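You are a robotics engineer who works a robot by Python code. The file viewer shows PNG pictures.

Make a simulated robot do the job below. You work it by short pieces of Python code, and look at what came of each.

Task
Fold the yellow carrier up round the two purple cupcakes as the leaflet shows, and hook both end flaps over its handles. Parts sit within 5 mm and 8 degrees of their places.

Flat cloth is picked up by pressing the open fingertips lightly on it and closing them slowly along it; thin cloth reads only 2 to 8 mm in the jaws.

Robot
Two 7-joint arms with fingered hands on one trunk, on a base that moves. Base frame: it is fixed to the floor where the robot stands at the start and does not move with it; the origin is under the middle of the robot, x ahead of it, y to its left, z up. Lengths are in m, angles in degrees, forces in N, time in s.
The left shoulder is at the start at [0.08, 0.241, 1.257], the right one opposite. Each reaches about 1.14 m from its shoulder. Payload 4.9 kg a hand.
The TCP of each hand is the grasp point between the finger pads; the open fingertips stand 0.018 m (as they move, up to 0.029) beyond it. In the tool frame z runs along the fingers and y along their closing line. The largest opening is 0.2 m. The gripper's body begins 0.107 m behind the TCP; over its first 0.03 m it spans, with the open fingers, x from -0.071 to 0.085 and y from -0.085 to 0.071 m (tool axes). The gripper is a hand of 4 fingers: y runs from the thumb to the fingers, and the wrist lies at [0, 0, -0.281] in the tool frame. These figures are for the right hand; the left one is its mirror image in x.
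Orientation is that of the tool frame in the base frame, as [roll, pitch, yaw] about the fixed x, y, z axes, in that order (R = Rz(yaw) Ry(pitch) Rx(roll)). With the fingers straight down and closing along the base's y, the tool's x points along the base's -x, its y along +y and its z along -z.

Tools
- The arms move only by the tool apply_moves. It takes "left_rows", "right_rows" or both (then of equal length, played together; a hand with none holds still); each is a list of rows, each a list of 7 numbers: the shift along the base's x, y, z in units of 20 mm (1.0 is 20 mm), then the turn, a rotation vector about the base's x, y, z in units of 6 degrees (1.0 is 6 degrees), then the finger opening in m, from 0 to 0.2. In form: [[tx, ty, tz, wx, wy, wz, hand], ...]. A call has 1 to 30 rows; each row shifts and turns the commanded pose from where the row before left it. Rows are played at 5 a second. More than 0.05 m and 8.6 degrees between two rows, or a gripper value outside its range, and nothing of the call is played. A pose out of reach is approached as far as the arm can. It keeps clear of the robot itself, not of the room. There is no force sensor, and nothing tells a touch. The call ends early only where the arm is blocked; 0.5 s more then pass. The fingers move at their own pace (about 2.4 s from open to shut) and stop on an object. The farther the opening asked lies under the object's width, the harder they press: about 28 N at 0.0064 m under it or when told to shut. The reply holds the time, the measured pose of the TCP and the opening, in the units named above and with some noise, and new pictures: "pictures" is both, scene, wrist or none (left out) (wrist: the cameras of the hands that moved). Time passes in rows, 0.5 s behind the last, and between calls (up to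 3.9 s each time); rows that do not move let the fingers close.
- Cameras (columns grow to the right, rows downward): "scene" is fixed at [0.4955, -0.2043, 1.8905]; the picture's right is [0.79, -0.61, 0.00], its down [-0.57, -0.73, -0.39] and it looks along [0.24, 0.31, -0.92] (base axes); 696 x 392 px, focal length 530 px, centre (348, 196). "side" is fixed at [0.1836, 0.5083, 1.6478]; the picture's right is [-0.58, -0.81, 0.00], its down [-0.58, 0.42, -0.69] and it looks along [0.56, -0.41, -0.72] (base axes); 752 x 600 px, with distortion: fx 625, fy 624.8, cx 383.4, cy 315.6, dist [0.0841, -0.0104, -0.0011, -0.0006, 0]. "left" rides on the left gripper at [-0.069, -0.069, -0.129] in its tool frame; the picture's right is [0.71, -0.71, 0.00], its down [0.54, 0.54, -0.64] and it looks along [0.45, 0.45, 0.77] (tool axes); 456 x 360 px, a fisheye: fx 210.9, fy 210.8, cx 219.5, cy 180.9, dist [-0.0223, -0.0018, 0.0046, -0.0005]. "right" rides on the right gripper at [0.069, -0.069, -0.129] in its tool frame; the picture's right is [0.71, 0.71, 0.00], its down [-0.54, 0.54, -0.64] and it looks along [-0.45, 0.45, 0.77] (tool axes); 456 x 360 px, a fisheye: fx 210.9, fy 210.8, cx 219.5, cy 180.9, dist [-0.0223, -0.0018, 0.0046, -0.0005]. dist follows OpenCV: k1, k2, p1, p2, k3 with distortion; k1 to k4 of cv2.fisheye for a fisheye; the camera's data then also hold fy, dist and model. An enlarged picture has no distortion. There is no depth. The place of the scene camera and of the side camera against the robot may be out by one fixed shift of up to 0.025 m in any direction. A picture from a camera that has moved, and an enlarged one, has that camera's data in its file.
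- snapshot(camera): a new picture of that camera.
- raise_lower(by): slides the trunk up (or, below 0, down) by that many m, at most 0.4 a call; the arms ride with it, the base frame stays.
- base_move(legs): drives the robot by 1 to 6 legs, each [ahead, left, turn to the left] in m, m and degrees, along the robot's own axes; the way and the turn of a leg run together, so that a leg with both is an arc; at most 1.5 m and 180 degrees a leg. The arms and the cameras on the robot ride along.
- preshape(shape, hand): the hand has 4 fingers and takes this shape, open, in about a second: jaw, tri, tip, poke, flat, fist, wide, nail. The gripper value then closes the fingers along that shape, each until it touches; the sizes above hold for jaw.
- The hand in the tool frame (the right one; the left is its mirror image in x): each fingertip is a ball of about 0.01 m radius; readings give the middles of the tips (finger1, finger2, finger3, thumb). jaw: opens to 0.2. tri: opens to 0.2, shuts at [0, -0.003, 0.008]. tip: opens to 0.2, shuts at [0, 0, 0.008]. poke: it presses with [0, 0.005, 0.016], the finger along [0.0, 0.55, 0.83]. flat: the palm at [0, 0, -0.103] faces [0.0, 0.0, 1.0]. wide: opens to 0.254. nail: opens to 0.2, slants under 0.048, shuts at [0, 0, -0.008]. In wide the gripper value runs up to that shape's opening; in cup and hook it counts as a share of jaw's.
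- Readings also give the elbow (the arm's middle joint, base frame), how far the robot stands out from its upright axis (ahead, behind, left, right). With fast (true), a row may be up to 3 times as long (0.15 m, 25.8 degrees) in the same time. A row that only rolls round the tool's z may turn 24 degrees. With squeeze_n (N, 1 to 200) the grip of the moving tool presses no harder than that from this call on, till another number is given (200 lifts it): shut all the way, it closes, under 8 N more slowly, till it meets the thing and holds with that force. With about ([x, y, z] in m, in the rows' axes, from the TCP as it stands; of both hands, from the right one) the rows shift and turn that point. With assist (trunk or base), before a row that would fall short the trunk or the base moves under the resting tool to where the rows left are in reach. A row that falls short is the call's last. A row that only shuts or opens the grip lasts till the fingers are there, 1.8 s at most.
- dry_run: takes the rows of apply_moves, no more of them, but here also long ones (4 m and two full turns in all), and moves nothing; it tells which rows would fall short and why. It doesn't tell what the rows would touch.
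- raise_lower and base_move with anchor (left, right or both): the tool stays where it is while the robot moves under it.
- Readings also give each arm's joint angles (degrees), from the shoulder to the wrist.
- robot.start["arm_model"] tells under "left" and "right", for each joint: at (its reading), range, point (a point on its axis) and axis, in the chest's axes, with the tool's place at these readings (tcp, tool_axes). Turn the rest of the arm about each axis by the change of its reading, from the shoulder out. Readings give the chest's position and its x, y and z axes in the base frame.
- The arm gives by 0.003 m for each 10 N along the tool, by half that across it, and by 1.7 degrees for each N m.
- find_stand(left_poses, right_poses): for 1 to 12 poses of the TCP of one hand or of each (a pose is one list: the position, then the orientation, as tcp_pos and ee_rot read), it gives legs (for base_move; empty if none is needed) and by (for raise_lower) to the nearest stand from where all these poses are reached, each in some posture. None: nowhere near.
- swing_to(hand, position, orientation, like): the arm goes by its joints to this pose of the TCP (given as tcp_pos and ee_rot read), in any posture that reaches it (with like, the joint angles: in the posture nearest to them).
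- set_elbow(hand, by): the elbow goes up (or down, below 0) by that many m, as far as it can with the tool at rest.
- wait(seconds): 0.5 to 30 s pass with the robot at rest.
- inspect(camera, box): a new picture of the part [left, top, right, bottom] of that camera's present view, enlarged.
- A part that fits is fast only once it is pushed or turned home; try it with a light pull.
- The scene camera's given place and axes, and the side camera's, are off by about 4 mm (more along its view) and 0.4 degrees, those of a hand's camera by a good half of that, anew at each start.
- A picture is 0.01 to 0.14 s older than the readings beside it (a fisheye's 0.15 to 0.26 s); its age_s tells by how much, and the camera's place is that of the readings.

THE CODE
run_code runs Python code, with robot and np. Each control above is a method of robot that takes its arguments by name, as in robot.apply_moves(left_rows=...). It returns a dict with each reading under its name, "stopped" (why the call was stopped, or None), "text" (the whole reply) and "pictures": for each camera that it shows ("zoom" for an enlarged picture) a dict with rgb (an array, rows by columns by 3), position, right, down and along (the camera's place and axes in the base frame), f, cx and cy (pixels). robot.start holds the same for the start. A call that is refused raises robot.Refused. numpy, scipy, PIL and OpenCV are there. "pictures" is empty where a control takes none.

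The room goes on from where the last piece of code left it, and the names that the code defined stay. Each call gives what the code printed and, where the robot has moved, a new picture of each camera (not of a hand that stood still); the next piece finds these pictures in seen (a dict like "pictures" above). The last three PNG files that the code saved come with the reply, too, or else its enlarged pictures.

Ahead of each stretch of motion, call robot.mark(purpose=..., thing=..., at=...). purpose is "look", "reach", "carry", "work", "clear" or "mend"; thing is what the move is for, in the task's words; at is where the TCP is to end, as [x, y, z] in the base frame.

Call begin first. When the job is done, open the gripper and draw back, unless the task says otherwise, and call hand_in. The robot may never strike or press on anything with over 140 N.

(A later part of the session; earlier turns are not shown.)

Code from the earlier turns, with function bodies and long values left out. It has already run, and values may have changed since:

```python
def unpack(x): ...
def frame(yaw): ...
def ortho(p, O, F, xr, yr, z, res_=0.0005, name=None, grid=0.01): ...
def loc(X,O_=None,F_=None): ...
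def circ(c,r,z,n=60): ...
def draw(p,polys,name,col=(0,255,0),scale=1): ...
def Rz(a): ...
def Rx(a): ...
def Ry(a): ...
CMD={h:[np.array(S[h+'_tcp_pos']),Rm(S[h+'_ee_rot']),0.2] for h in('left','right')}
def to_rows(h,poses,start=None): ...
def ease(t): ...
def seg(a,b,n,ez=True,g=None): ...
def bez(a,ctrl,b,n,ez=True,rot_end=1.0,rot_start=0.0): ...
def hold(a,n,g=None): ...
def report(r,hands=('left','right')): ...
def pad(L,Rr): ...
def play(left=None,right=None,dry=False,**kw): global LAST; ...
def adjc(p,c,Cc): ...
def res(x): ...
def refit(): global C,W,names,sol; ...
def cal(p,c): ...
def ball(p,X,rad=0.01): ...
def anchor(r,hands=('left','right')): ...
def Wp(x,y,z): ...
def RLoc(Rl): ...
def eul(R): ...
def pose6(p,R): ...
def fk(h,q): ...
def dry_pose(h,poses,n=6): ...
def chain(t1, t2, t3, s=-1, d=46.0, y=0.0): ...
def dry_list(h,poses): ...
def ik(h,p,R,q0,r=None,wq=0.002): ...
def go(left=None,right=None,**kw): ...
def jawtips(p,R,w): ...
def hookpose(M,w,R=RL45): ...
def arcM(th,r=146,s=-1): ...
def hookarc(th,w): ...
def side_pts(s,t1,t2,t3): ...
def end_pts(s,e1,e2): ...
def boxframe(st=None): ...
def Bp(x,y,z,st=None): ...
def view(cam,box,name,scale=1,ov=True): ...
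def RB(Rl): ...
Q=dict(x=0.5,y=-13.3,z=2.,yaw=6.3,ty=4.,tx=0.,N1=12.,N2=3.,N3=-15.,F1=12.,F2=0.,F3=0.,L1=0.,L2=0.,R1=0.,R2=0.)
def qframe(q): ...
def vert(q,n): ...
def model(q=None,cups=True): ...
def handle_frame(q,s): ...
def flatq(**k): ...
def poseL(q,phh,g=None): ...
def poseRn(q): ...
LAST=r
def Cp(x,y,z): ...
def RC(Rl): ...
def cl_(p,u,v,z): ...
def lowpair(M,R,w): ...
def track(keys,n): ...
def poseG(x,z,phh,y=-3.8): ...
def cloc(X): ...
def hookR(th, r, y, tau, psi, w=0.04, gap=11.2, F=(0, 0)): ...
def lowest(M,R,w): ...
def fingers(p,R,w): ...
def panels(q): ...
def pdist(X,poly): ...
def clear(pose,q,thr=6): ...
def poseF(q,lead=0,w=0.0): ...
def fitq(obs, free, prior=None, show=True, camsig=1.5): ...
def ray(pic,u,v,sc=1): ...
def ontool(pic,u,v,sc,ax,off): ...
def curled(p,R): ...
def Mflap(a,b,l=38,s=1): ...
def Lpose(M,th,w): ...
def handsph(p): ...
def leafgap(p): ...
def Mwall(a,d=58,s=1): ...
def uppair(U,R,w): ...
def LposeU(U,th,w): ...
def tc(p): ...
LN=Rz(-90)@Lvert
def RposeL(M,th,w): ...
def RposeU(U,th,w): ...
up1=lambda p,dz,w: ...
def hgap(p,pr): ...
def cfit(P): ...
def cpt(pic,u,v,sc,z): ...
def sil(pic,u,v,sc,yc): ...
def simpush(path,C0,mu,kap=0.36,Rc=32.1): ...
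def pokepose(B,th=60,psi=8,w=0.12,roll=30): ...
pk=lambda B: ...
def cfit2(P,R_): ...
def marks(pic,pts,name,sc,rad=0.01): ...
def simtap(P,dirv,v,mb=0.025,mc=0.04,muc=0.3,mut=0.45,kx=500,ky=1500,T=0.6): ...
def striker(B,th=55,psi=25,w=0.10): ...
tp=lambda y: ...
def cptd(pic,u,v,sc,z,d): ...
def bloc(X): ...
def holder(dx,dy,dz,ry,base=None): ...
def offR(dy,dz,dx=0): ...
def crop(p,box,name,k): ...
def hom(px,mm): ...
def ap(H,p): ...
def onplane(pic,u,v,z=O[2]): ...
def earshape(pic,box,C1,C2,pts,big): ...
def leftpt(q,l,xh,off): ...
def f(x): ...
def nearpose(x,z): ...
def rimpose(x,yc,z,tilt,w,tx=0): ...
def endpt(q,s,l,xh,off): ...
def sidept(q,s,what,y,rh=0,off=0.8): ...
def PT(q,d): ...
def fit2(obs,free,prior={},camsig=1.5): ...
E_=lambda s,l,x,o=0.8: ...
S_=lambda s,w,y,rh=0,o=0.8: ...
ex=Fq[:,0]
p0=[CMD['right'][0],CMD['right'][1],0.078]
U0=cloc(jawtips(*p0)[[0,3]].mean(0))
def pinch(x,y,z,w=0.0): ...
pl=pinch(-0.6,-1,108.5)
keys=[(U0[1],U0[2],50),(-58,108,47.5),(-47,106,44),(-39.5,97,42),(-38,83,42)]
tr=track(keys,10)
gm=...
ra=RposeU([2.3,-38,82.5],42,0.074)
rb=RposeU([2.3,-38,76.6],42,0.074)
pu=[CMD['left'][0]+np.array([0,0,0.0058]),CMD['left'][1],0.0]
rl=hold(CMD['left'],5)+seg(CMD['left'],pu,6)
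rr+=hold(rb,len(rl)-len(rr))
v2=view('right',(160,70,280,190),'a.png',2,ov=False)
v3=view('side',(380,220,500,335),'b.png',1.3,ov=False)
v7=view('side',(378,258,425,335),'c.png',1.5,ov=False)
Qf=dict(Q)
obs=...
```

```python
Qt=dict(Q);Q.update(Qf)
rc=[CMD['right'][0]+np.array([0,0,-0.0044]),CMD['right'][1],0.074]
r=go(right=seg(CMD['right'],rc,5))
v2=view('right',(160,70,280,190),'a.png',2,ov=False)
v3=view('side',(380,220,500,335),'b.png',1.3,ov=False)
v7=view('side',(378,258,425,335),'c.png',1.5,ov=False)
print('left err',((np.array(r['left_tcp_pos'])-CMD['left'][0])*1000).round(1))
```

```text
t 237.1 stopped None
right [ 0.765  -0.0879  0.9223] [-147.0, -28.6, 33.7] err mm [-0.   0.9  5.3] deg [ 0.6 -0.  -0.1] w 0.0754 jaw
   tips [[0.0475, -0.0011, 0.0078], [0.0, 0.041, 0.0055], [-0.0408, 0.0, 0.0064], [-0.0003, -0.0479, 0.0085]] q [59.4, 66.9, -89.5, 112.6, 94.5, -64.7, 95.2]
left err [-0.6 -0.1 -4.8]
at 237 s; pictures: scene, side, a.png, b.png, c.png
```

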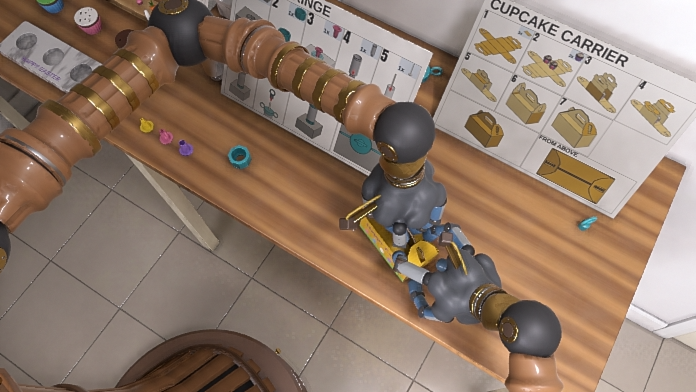

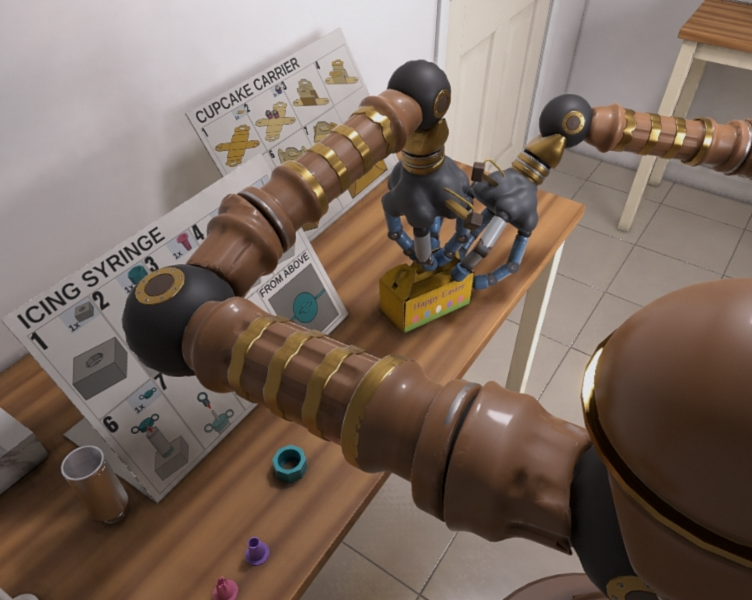

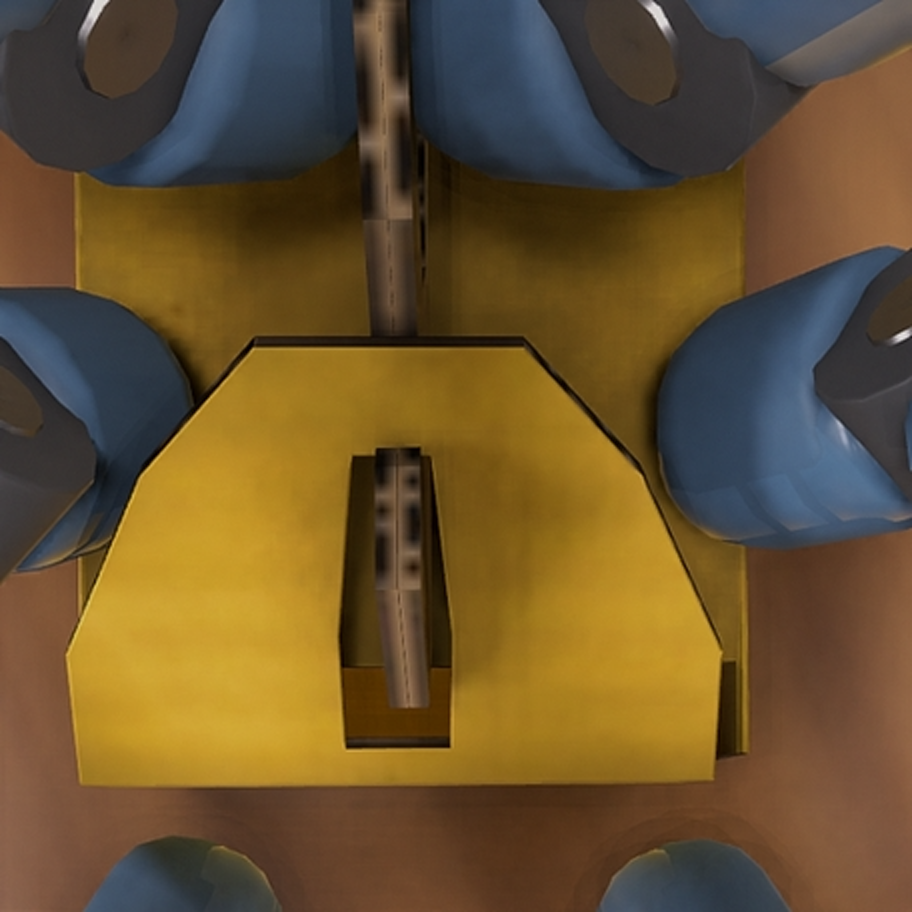

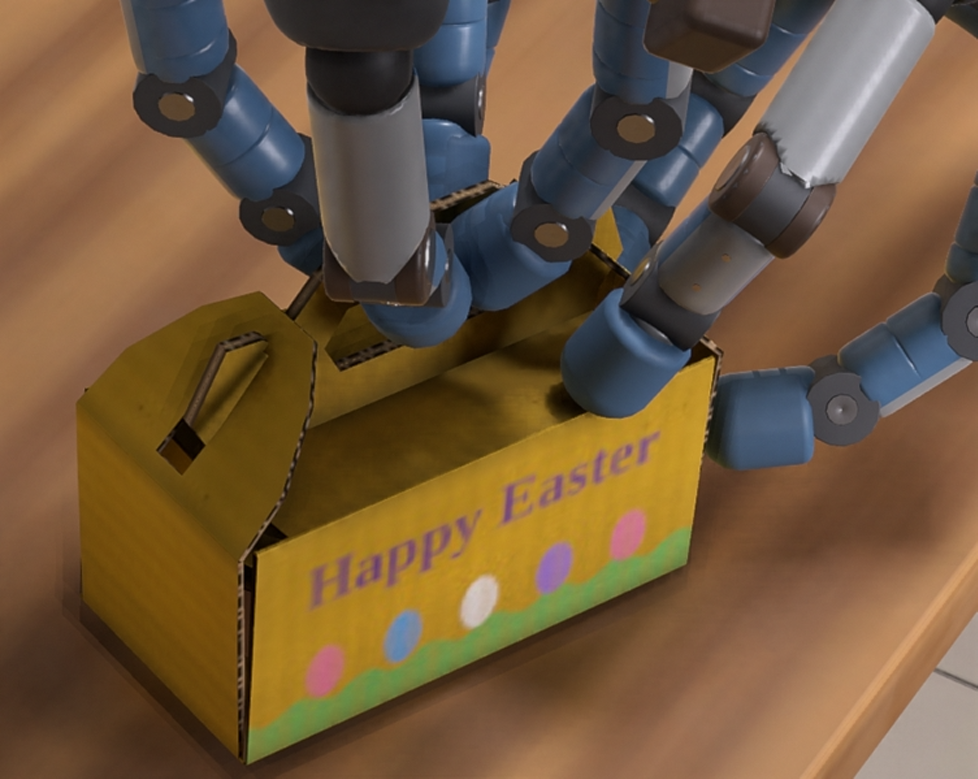

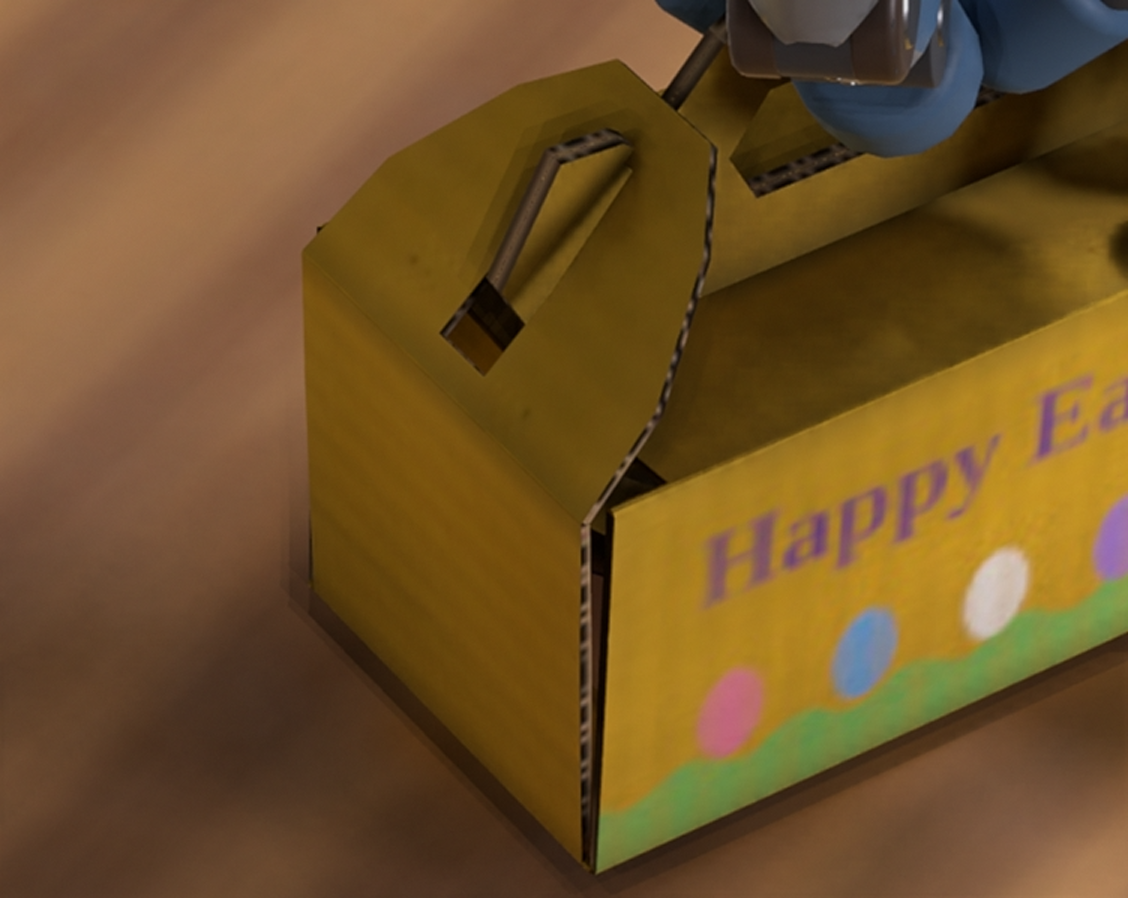

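```python
rd=[CMD['right'][0]+np.array([0,0,-0.004])-0.0012*ex,CMD['right'][1],0.074]
pu2=[CMD['left'][0]+np.array([0,0,0.001]),CMD['left'][1],0.0]
r=go(left=seg(CMD['left'],pu2,5),right=seg(CMD['right'],rd,5),squeeze_n=24)
v2=view('right',(160,70,280,190),'a.png',2,ov=False)
v3=view('side',(380,220,500,335),'b.png',1.3,ov=False)
v7=view('side',(378,258,425,335),'c.png',1.5,ov=False)
```

```text
t 238.5 stopped None
left [ 0.7646 -0.0204  0.9781] [174.4, 5.8, 42.7] err mm [-0.5  0.1 -6.2] deg [-0.   0.2 -0.1] w 0.0088 jaw
   tips [[-0.0112, -0.0011, 0.0073], [0.0008, 0.012, 0.0079], [0.0121, 0.0001, 0.0062], [-0.0004, -0.0125, 0.0071]] q [27.1, 81.1, -82.1, 105.7, 85.3, -92.2, 30.5]
right [ 0.7656 -0.0894  0.9195] [-146.6, -29.0, 33.4] err mm [ 1.8 -0.7  6.5] deg [ 1.1 -0.2 -0.2] w 0.0751 jaw
   tips [[0.0477, -0.0012, 0.007], [-0.001, 0.0385, 0.006], [-0.0389, 0.0004, 0.005], [-0.0003, -0.049, 0.0084]] q [59.8, 66.4, -89.6, 112.6, 94.4, -64.4, 94.9]
at 239 s; pictures: scene, side, a.png, b.png, c.png
```

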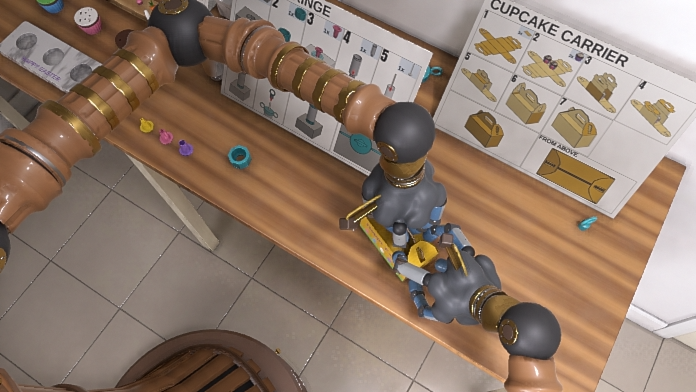

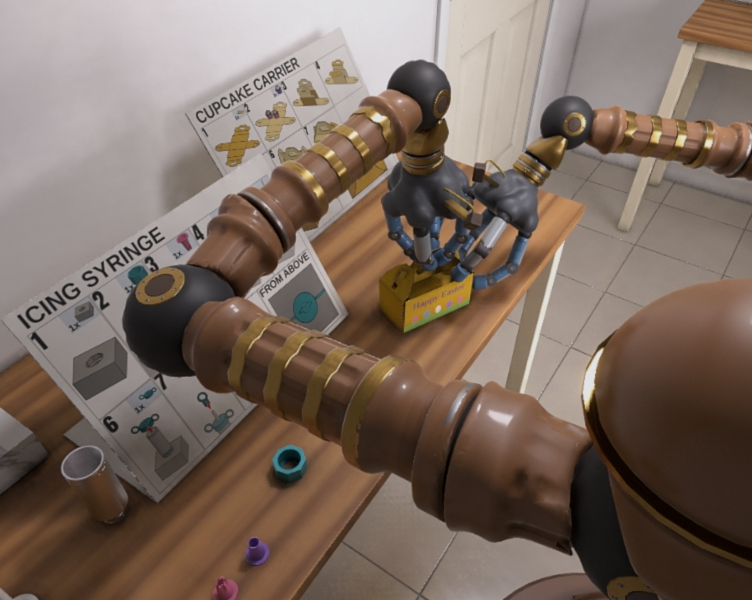

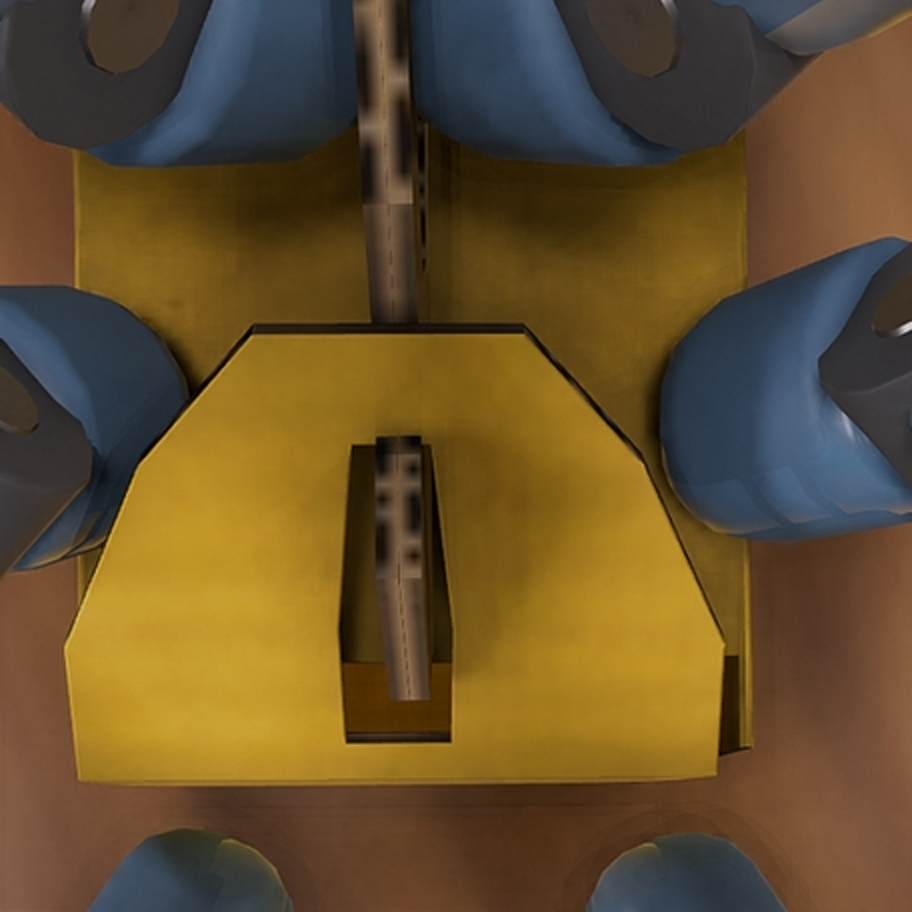

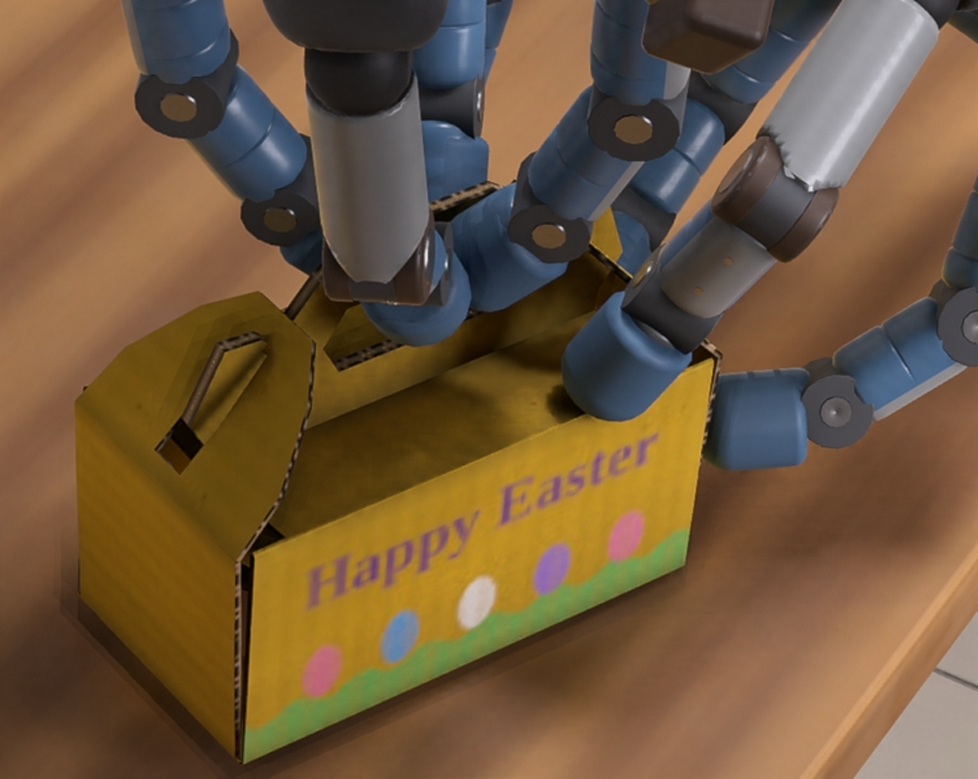

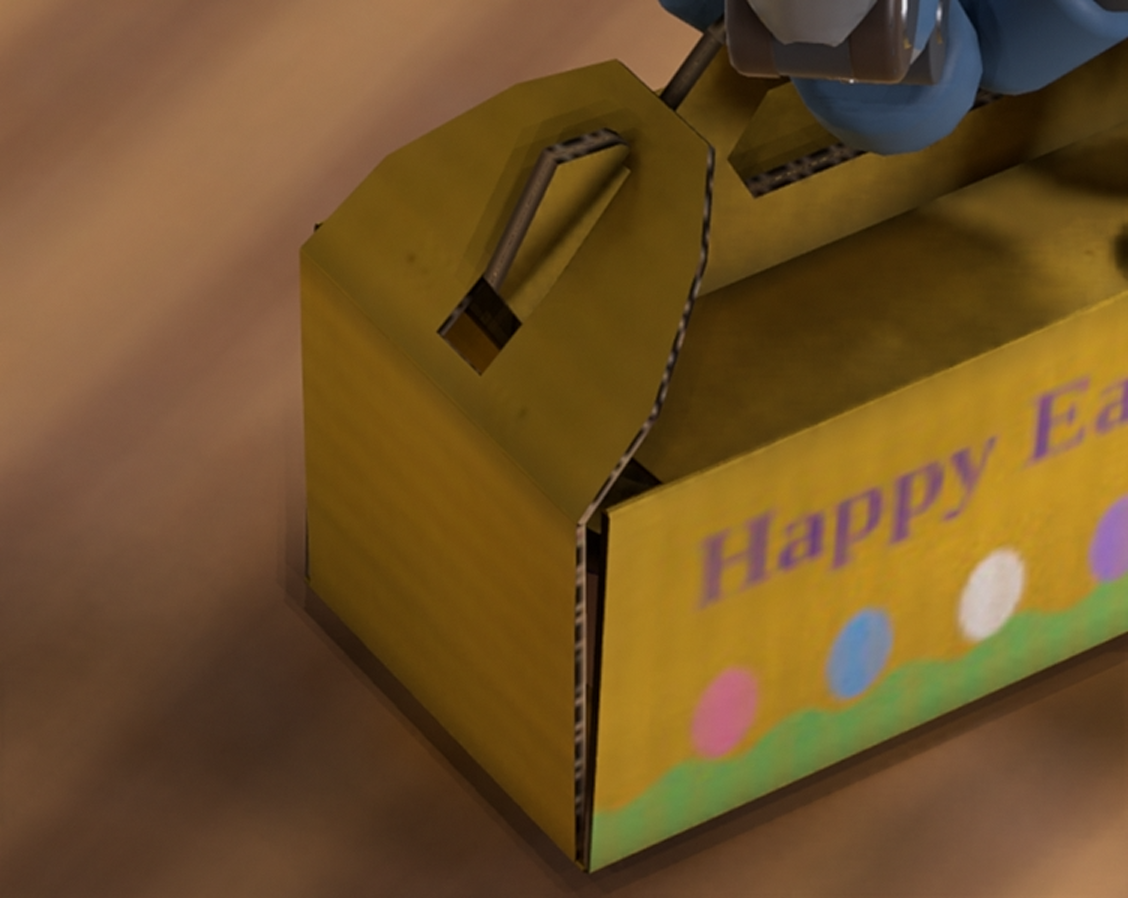

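```python
import inspect as _i
print(CMD)
print(Q)
view('side',(380,220,500,335),'a.png',6,ov=False)
view('right',(130,50,310,210),'b.png',5,ov=False)
view('scene',(260,100,440,280),'c.png',5,ov=False)
```

```text
{'left': [array([ 0.7651, -0.0205,  0.9843]), array([[ 0.7305,  0.6829, -0.0047],
       [ 0.6758, -0.7238, -0.1391],
       [-0.0984,  0.0984, -0.9903]]), 0.0], 'right': [array([ 0.7638, -0.0887,  0.913 ]), array([[ 0.7297,  0.6831,  0.0297],
       [ 0.4936, -0.5564,  0.6685],
       [ 0.4731, -0.4731, -0.7431]]), 0.074]}
{'x': -32.026071437555316, 'y': 1.9118761069967178, 'z': 0, 'yaw': -10.770523446046914, 'ty': 0, 'tx': 0, 'N1': 91.4620367465993, 'N2': 95.79951362436223, 'N3': 100.6799338494934, 'F1': 88.27716880683026, 'F2': 99.24655795792339, 'F3': 96.13928968365555, 'L1': 85.84138885686937, 'L2': 49.991115268409764, 'R1': 87.90604693021938, 'R2': 44.9789757365602}
at 239 s; pictures: none, as the robot has not moved
```

View a.png

```text
The path a.png is not an absolute path, it should start with `/`. Maybe you meant /a.png?
```

View /workdir/runs/start0/a.png

```text
read_image /workdir/runs/start0/a.png failed: ret.returncode=1, ret.stderr=b'convert: the picture is 4512x3594 pixels; each side may be at most 4096\n'
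```

View /workdir/runs/start0/b.png

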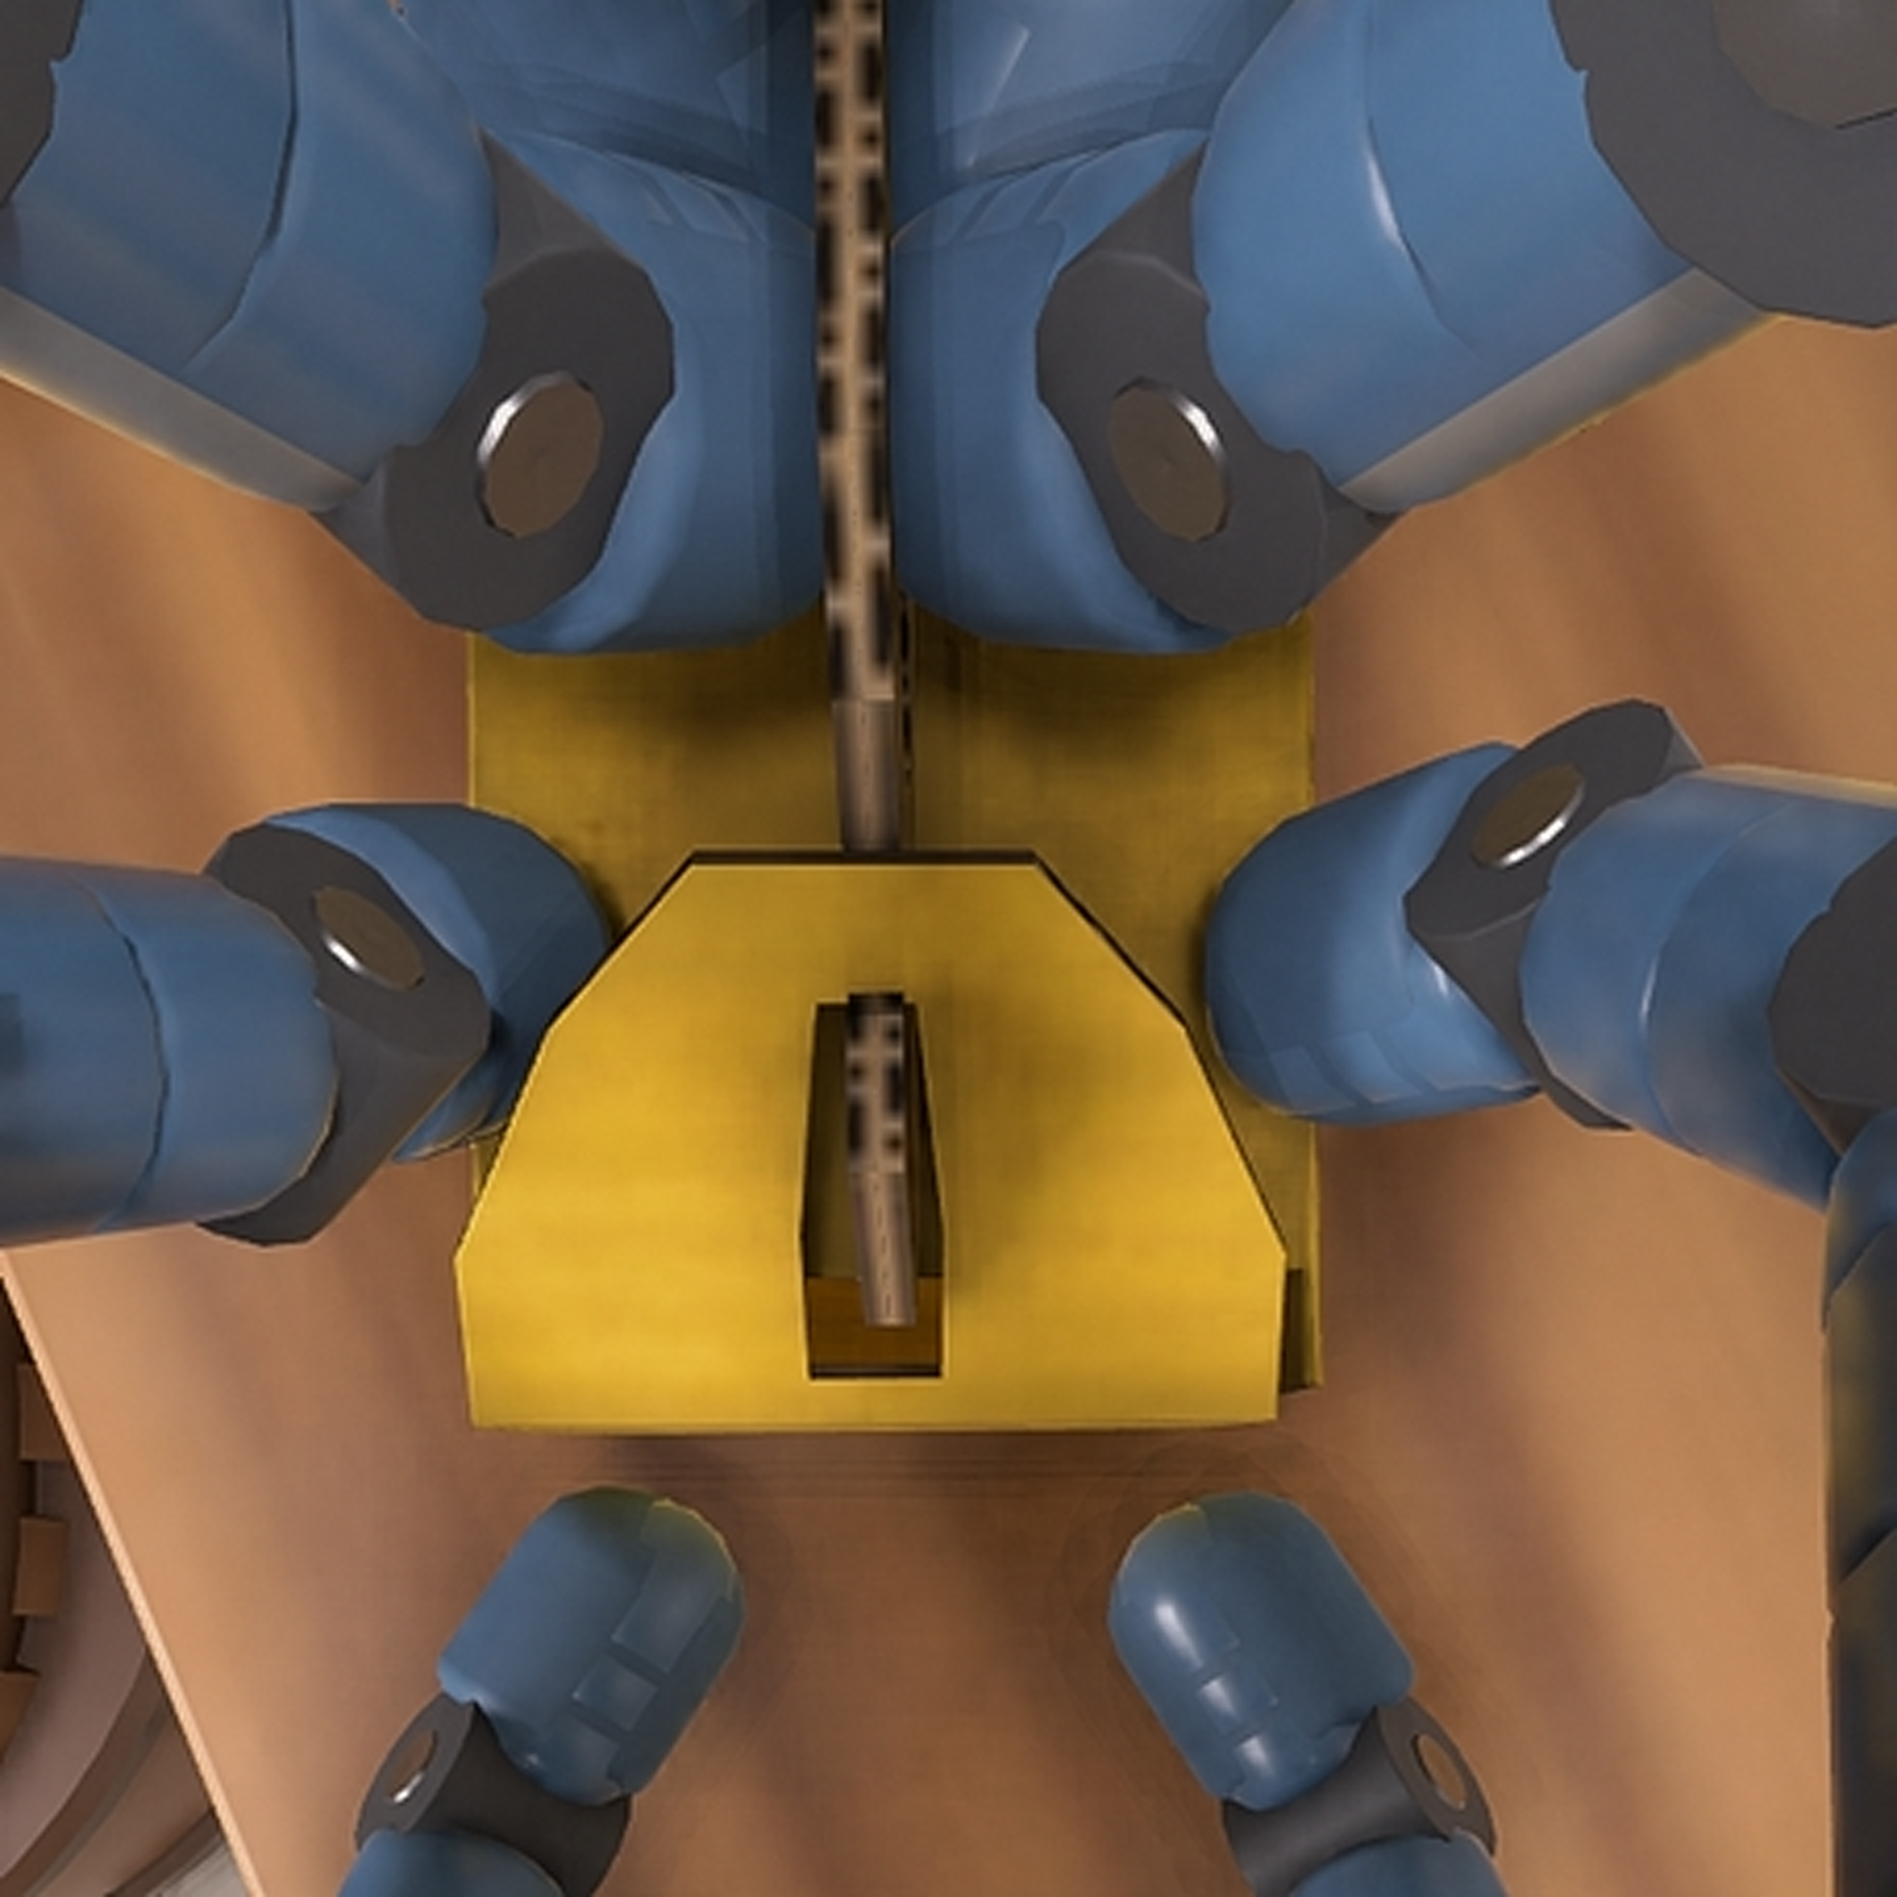

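View /workdir/runs/start0/c.png

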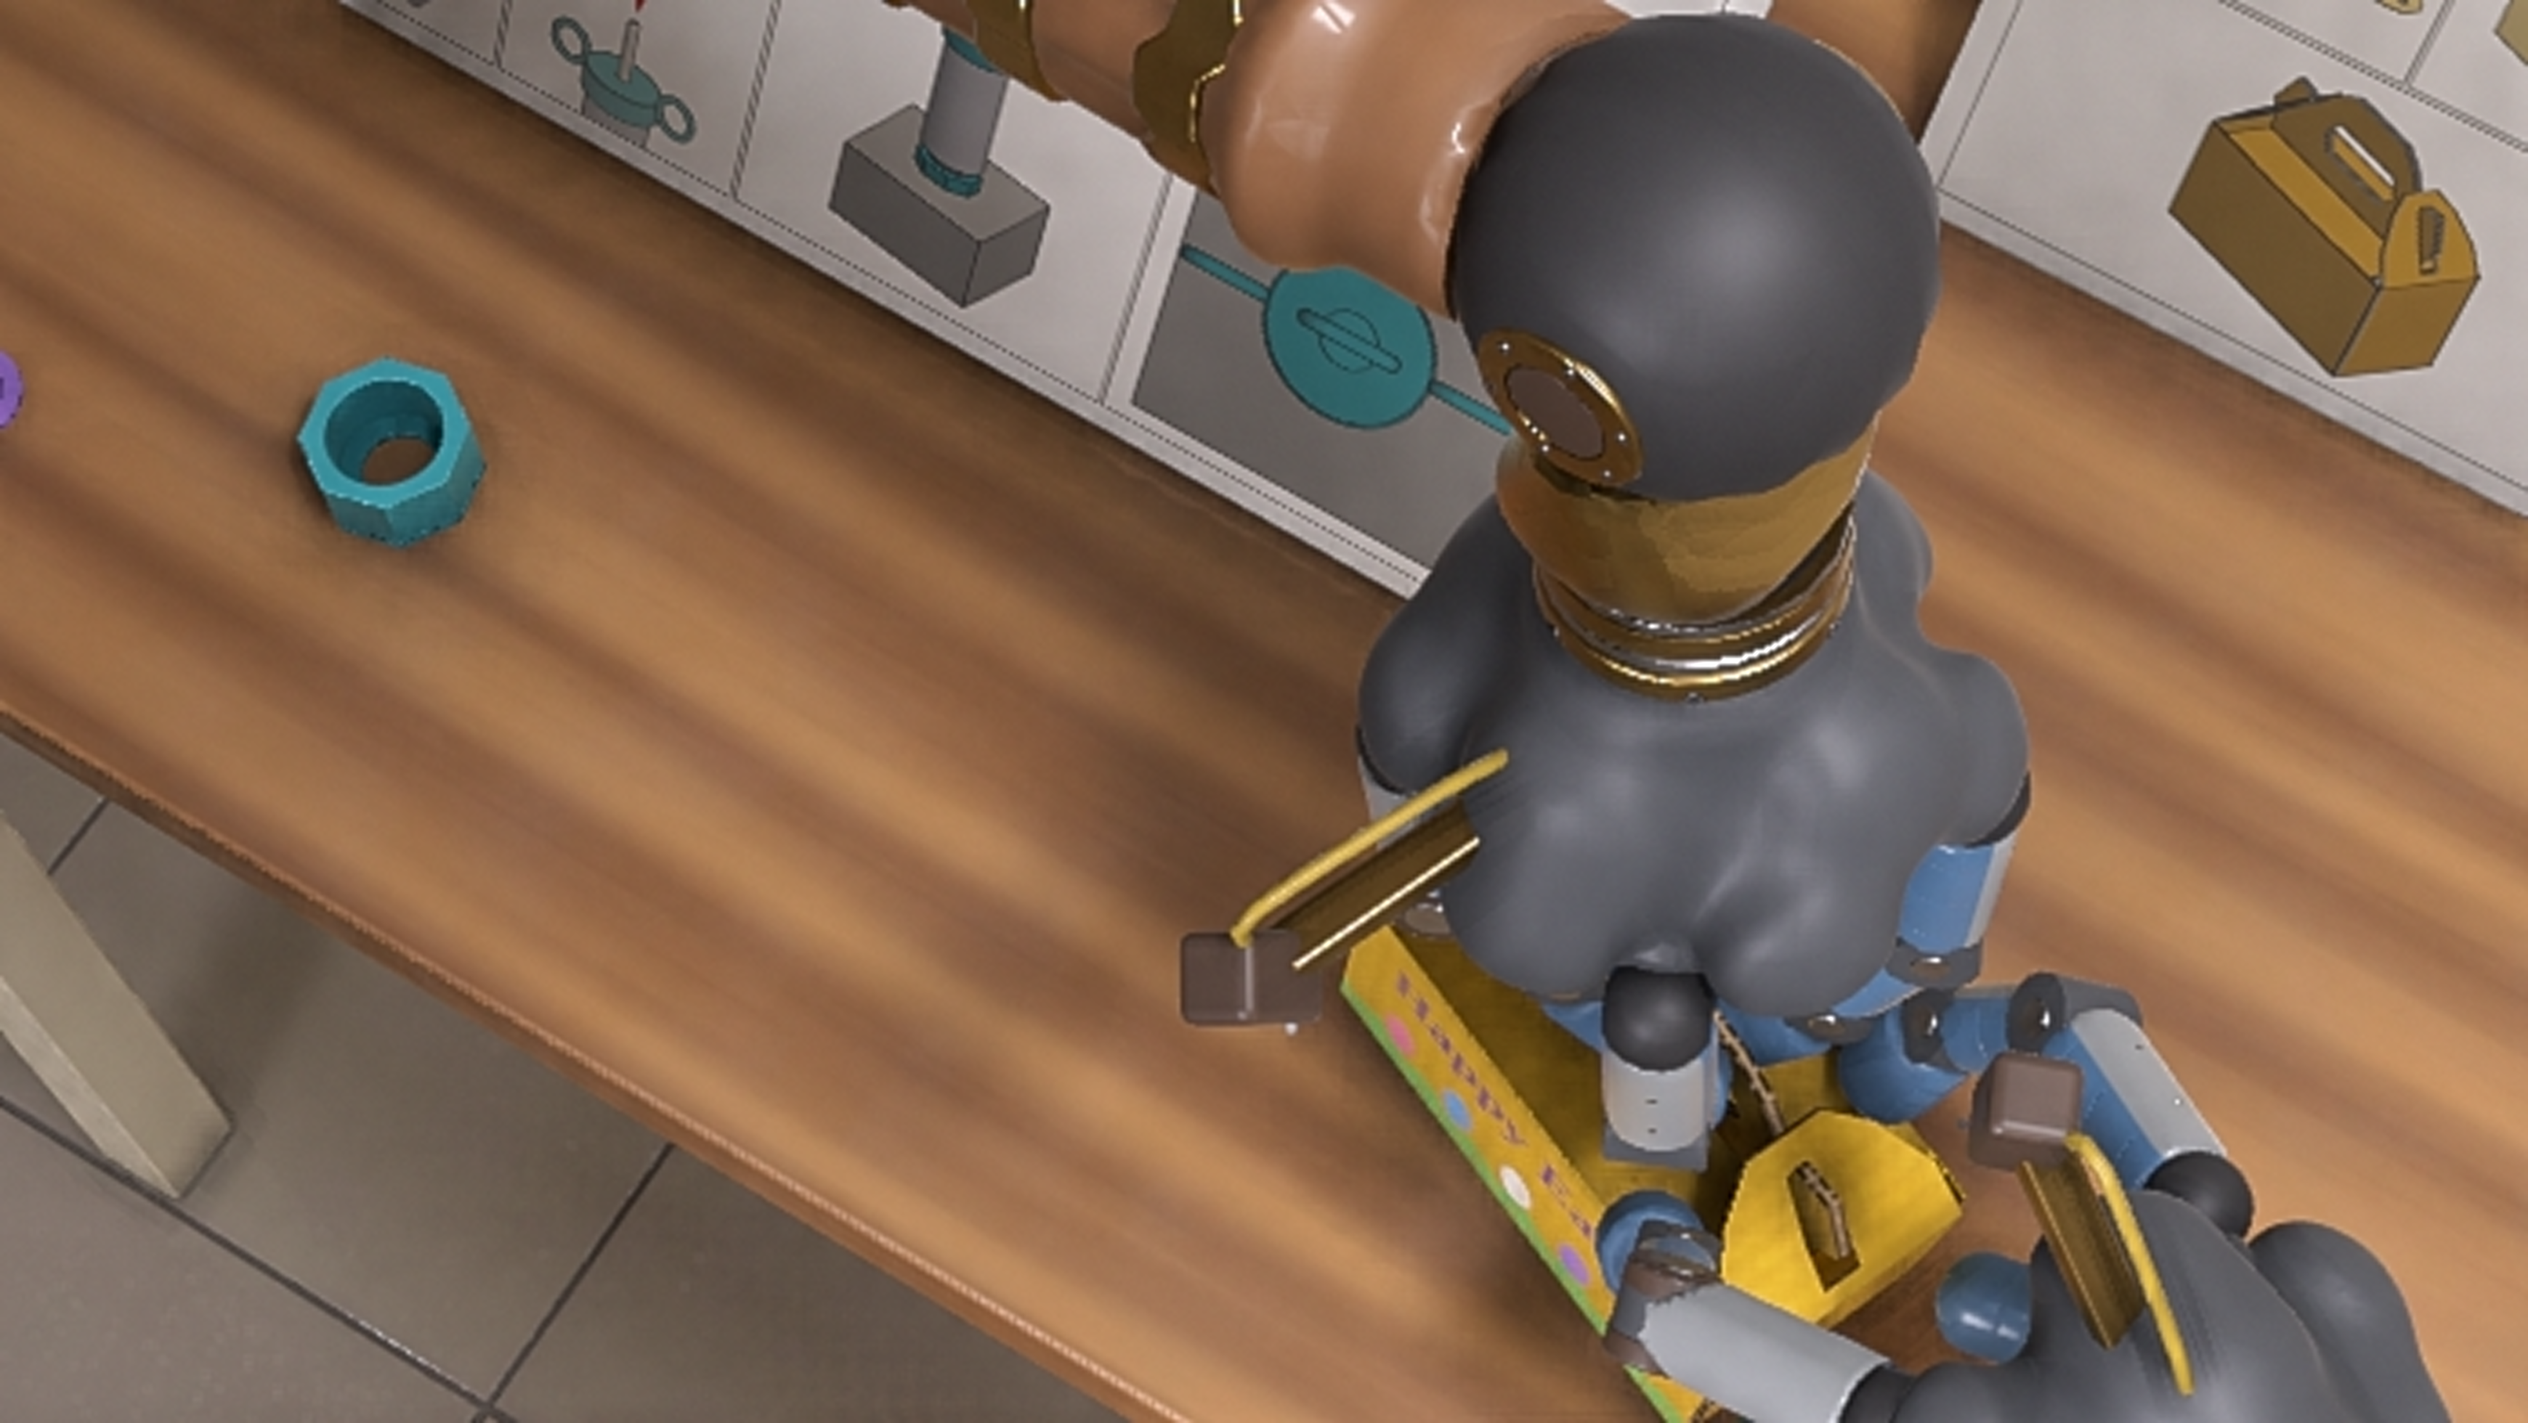

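```python
print({k:(v if not isinstance(v,(dict,)) else '...') for k,v in LAST.items() if k not in ('pictures','text')})
print(LAST['text'][:1800])
print(RposeU([1.1,-38,68.2],42,0.074))
print(pinch(-0.6,-1,108.5))
view('side',(380,220,500,335),'a.png',2,ov=False)
```

```text
{'stopped': None, 't': 238.5, 'left_tcp_pos': [0.7646, -0.0204, 0.9781], 'left_ee_rot': [174.4, 5.8, 42.7], 'left_grip_width': 0.0088, 'left_shape': 'jaw', 'left_fingertips': [[-0.0112, -0.0011, 0.0073], [0.0008, 0.012, 0.0079], [0.0121, 0.0001, 0.0062], [-0.0004, -0.0125, 0.0071]], 'left_joint angles': [27.1, 81.1, -82.1, 105.7, 85.3, -92.2, 30.5], 'left_elbow': [0.6322, 0.4059, 1.1925], 'right_tcp_pos': [0.7656, -0.0894, 0.9195], 'right_ee_rot': [-146.6, -29.0, 33.4], 'right_grip_width': 0.0751, 'right_shape': 'jaw', 'right_fingertips': [[0.0477, -0.0012, 0.007], [-0.001, 0.0385, 0.006], [-0.0389, 0.0004, 0.005], [-0.0003, -0.049, 0.0084]], 'right_joint angles': [59.8, 66.4, -89.6, 112.6, 94.4, -64.4, 94.9], 'right_elbow': [0.4627, -0.5738, 1.074], "left joints allow a turn about the tool's z of": [200.0, -140.0], "right joints allow a turn about the tool's z of": [80.0, -260.0], 'trunk travel left (down, up)': [-0.272, 0.568], 'robot x, y, heading': [0.1374, 0.0003, 0.0], 'stands out': [0.701, 0.3, 0.48, 0.665], 'chest position': [0.1459, -0.0019, 1.2557], 'chest axes': [[1.0, 0.0015, -0.0044], [-0.0015, 1.0, 0.0009], [0.0044, -0.0009, 1.0]]}
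t: 238.5
left_tcp_pos: [0.7646, -0.0204, 0.9781]
left_ee_rot: [174.4, 5.8, 42.7]
left_grip_width: 0.0088
left_shape: jaw
left_fingertips: [[-0.0112, -0.0011, 0.0073], [0.0008, 0.012, 0.0079], [0.0121, 0.0001, 0.0062], [-0.0004, -0.0125, 0.0071]]
left_joint angles: [27.1, 81.1, -82.1, 105.7, 85.3, -92.2, 30.5]
left_elbow: [0.6322, 0.4059, 1.1925]
right_tcp_pos: [0.7656, -0.0894, 0.9195]
right_ee_rot: [-146.6, -29.0, 33.4]
right_grip_width: 0.0751
right_shape: jaw
right_fingertips: [[0.0477, -0.0012, 0.007], [-0.001, 0.0385, 0.006], [-0.0389, 0.0004, 0.005], [-0.0003, -0.049, 0.0084]]
right_joint angles: [59.8, 66.4, -89.6, 112.6, 94.4, -64.4, 94.9]
right_elbow: [0.4627, -0.5738, 1.074]
left joints allow a turn about the tool's z of: [200.0, -140.0]
right joints allow a turn about the tool's z of: [80.0, -260.0]
trunk travel left (down, up): [-0.272, 0.568]
robot x, y, heading: [0.1374, 0.0003, 0.0]
stands out: [0.701, 0.3, 0.48, 0.665]
chest position: [0.1459, -0.0019, 1.2557]
chest axes: [[1.0, 0.0015, -0.0044], [-0.0015, 1.0, 0.0009], [0.0044, -0.0009, 1.0]]
[array([ 0.7638, -0.0887,  0.913 ]), array([[ 0.7297,  0.6831,  0.0297],
       [ 0.4936, -0.5564,  0.6685],
       [ 0.4731, -0.4731, -0.7431]]), 0.074]
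[array([ 0.7651, -0.0205,  0.9775]), array([[ 0.7305,  0.6829, -0.0047],
       [ 0.6758, -0.7238, -0.1391],
       [-0.0984,  0.0984, -0.9903]]), 0.0]
at 239 s; pictures: a.png
```

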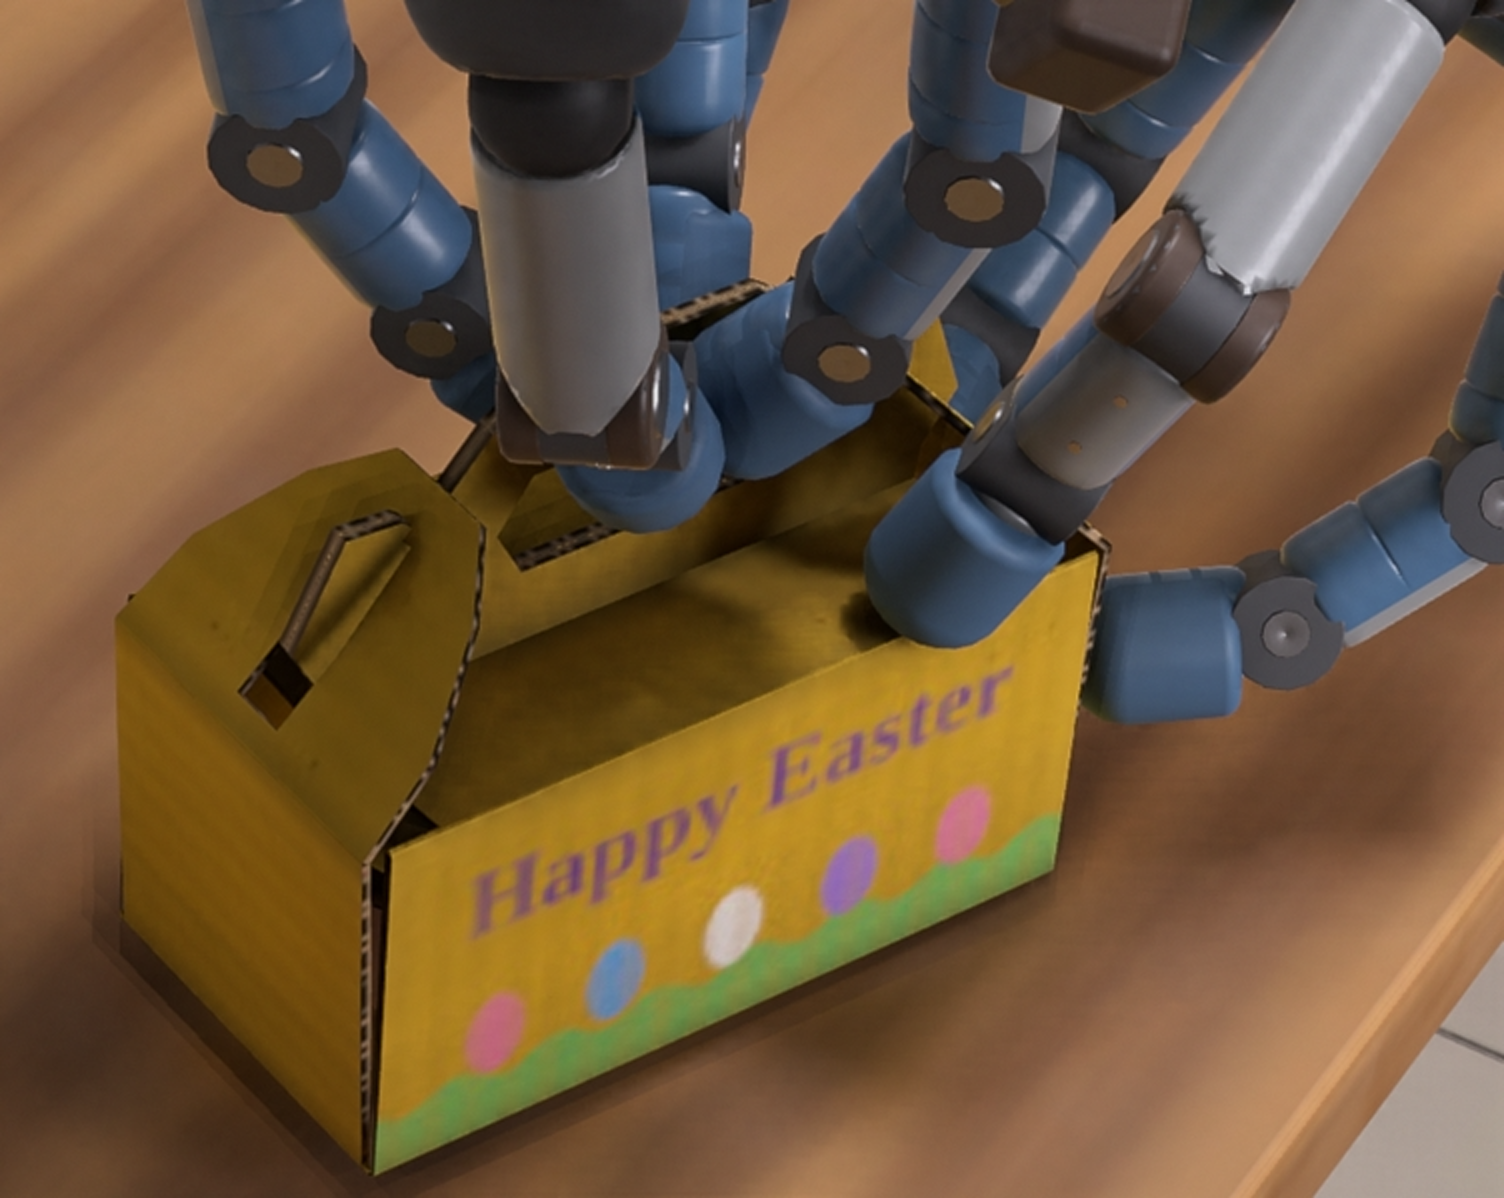

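```python
robot.mark(purpose="work",thing="yellow carrier: hold the walls down while the handles are drawn up",at=[float(v) for v in RposeU([0.5,-38,63.2],42,0.074)[0]])
a=CMD['right']; b=RposeU([0.5,-38,63.2],42,0.074)
r=go(right=seg(a,b,5)+hold(b,2))
for k in ['left_tcp_pos','left_ee_rot','left_grip_width','left_fingertips','right_tcp_pos','right_ee_rot','right_grip_width','right_fingertips']: print(k,LAST[k])
view('side',(380,220,500,335),'a.png',2,ov=False)
view('right',(130,50,310,210),'b.png',3,ov=False)
```

```text
t 240.3 stopped None
right [ 0.7651 -0.089   0.9183] [-146.2, -29.3, 33.1] err mm [ 1.9 -0.3 10.3] deg [ 1.5 -0.2 -0.3] w 0.0767 jaw
   tips [[0.049, -0.0029, 0.0078], [-0.001, 0.0385, 0.006], [-0.0389, 0.0004, 0.005], [0.0006, -0.049, 0.0083]] q [60.0, 66.6, -89.9, 112.5, 94.9, -63.8, 94.4]
left_tcp_pos [0.7653, -0.0208, 0.9773]
left_ee_rot [174.4, 5.7, 42.8]
left_grip_width 0.0093
left_fingertips [[-0.0112, -0.0011, 0.0073], [0.0008, 0.012, 0.0079], [0.0121, 0.0001, 0.0062], [-0.0001, -0.0124, 0.0055]]
right_tcp_pos [0.7651, -0.089, 0.9183]
right_ee_rot [-146.2, -29.3, 33.1]
right_grip_width 0.0767
right_fingertips [[0.049, -0.0029, 0.0078], [-0.001, 0.0385, 0.006], [-0.0389, 0.0004, 0.005], [0.0006, -0.049, 0.0083]]
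at 240 s; pictures: scene, side, a.png, b.png
```

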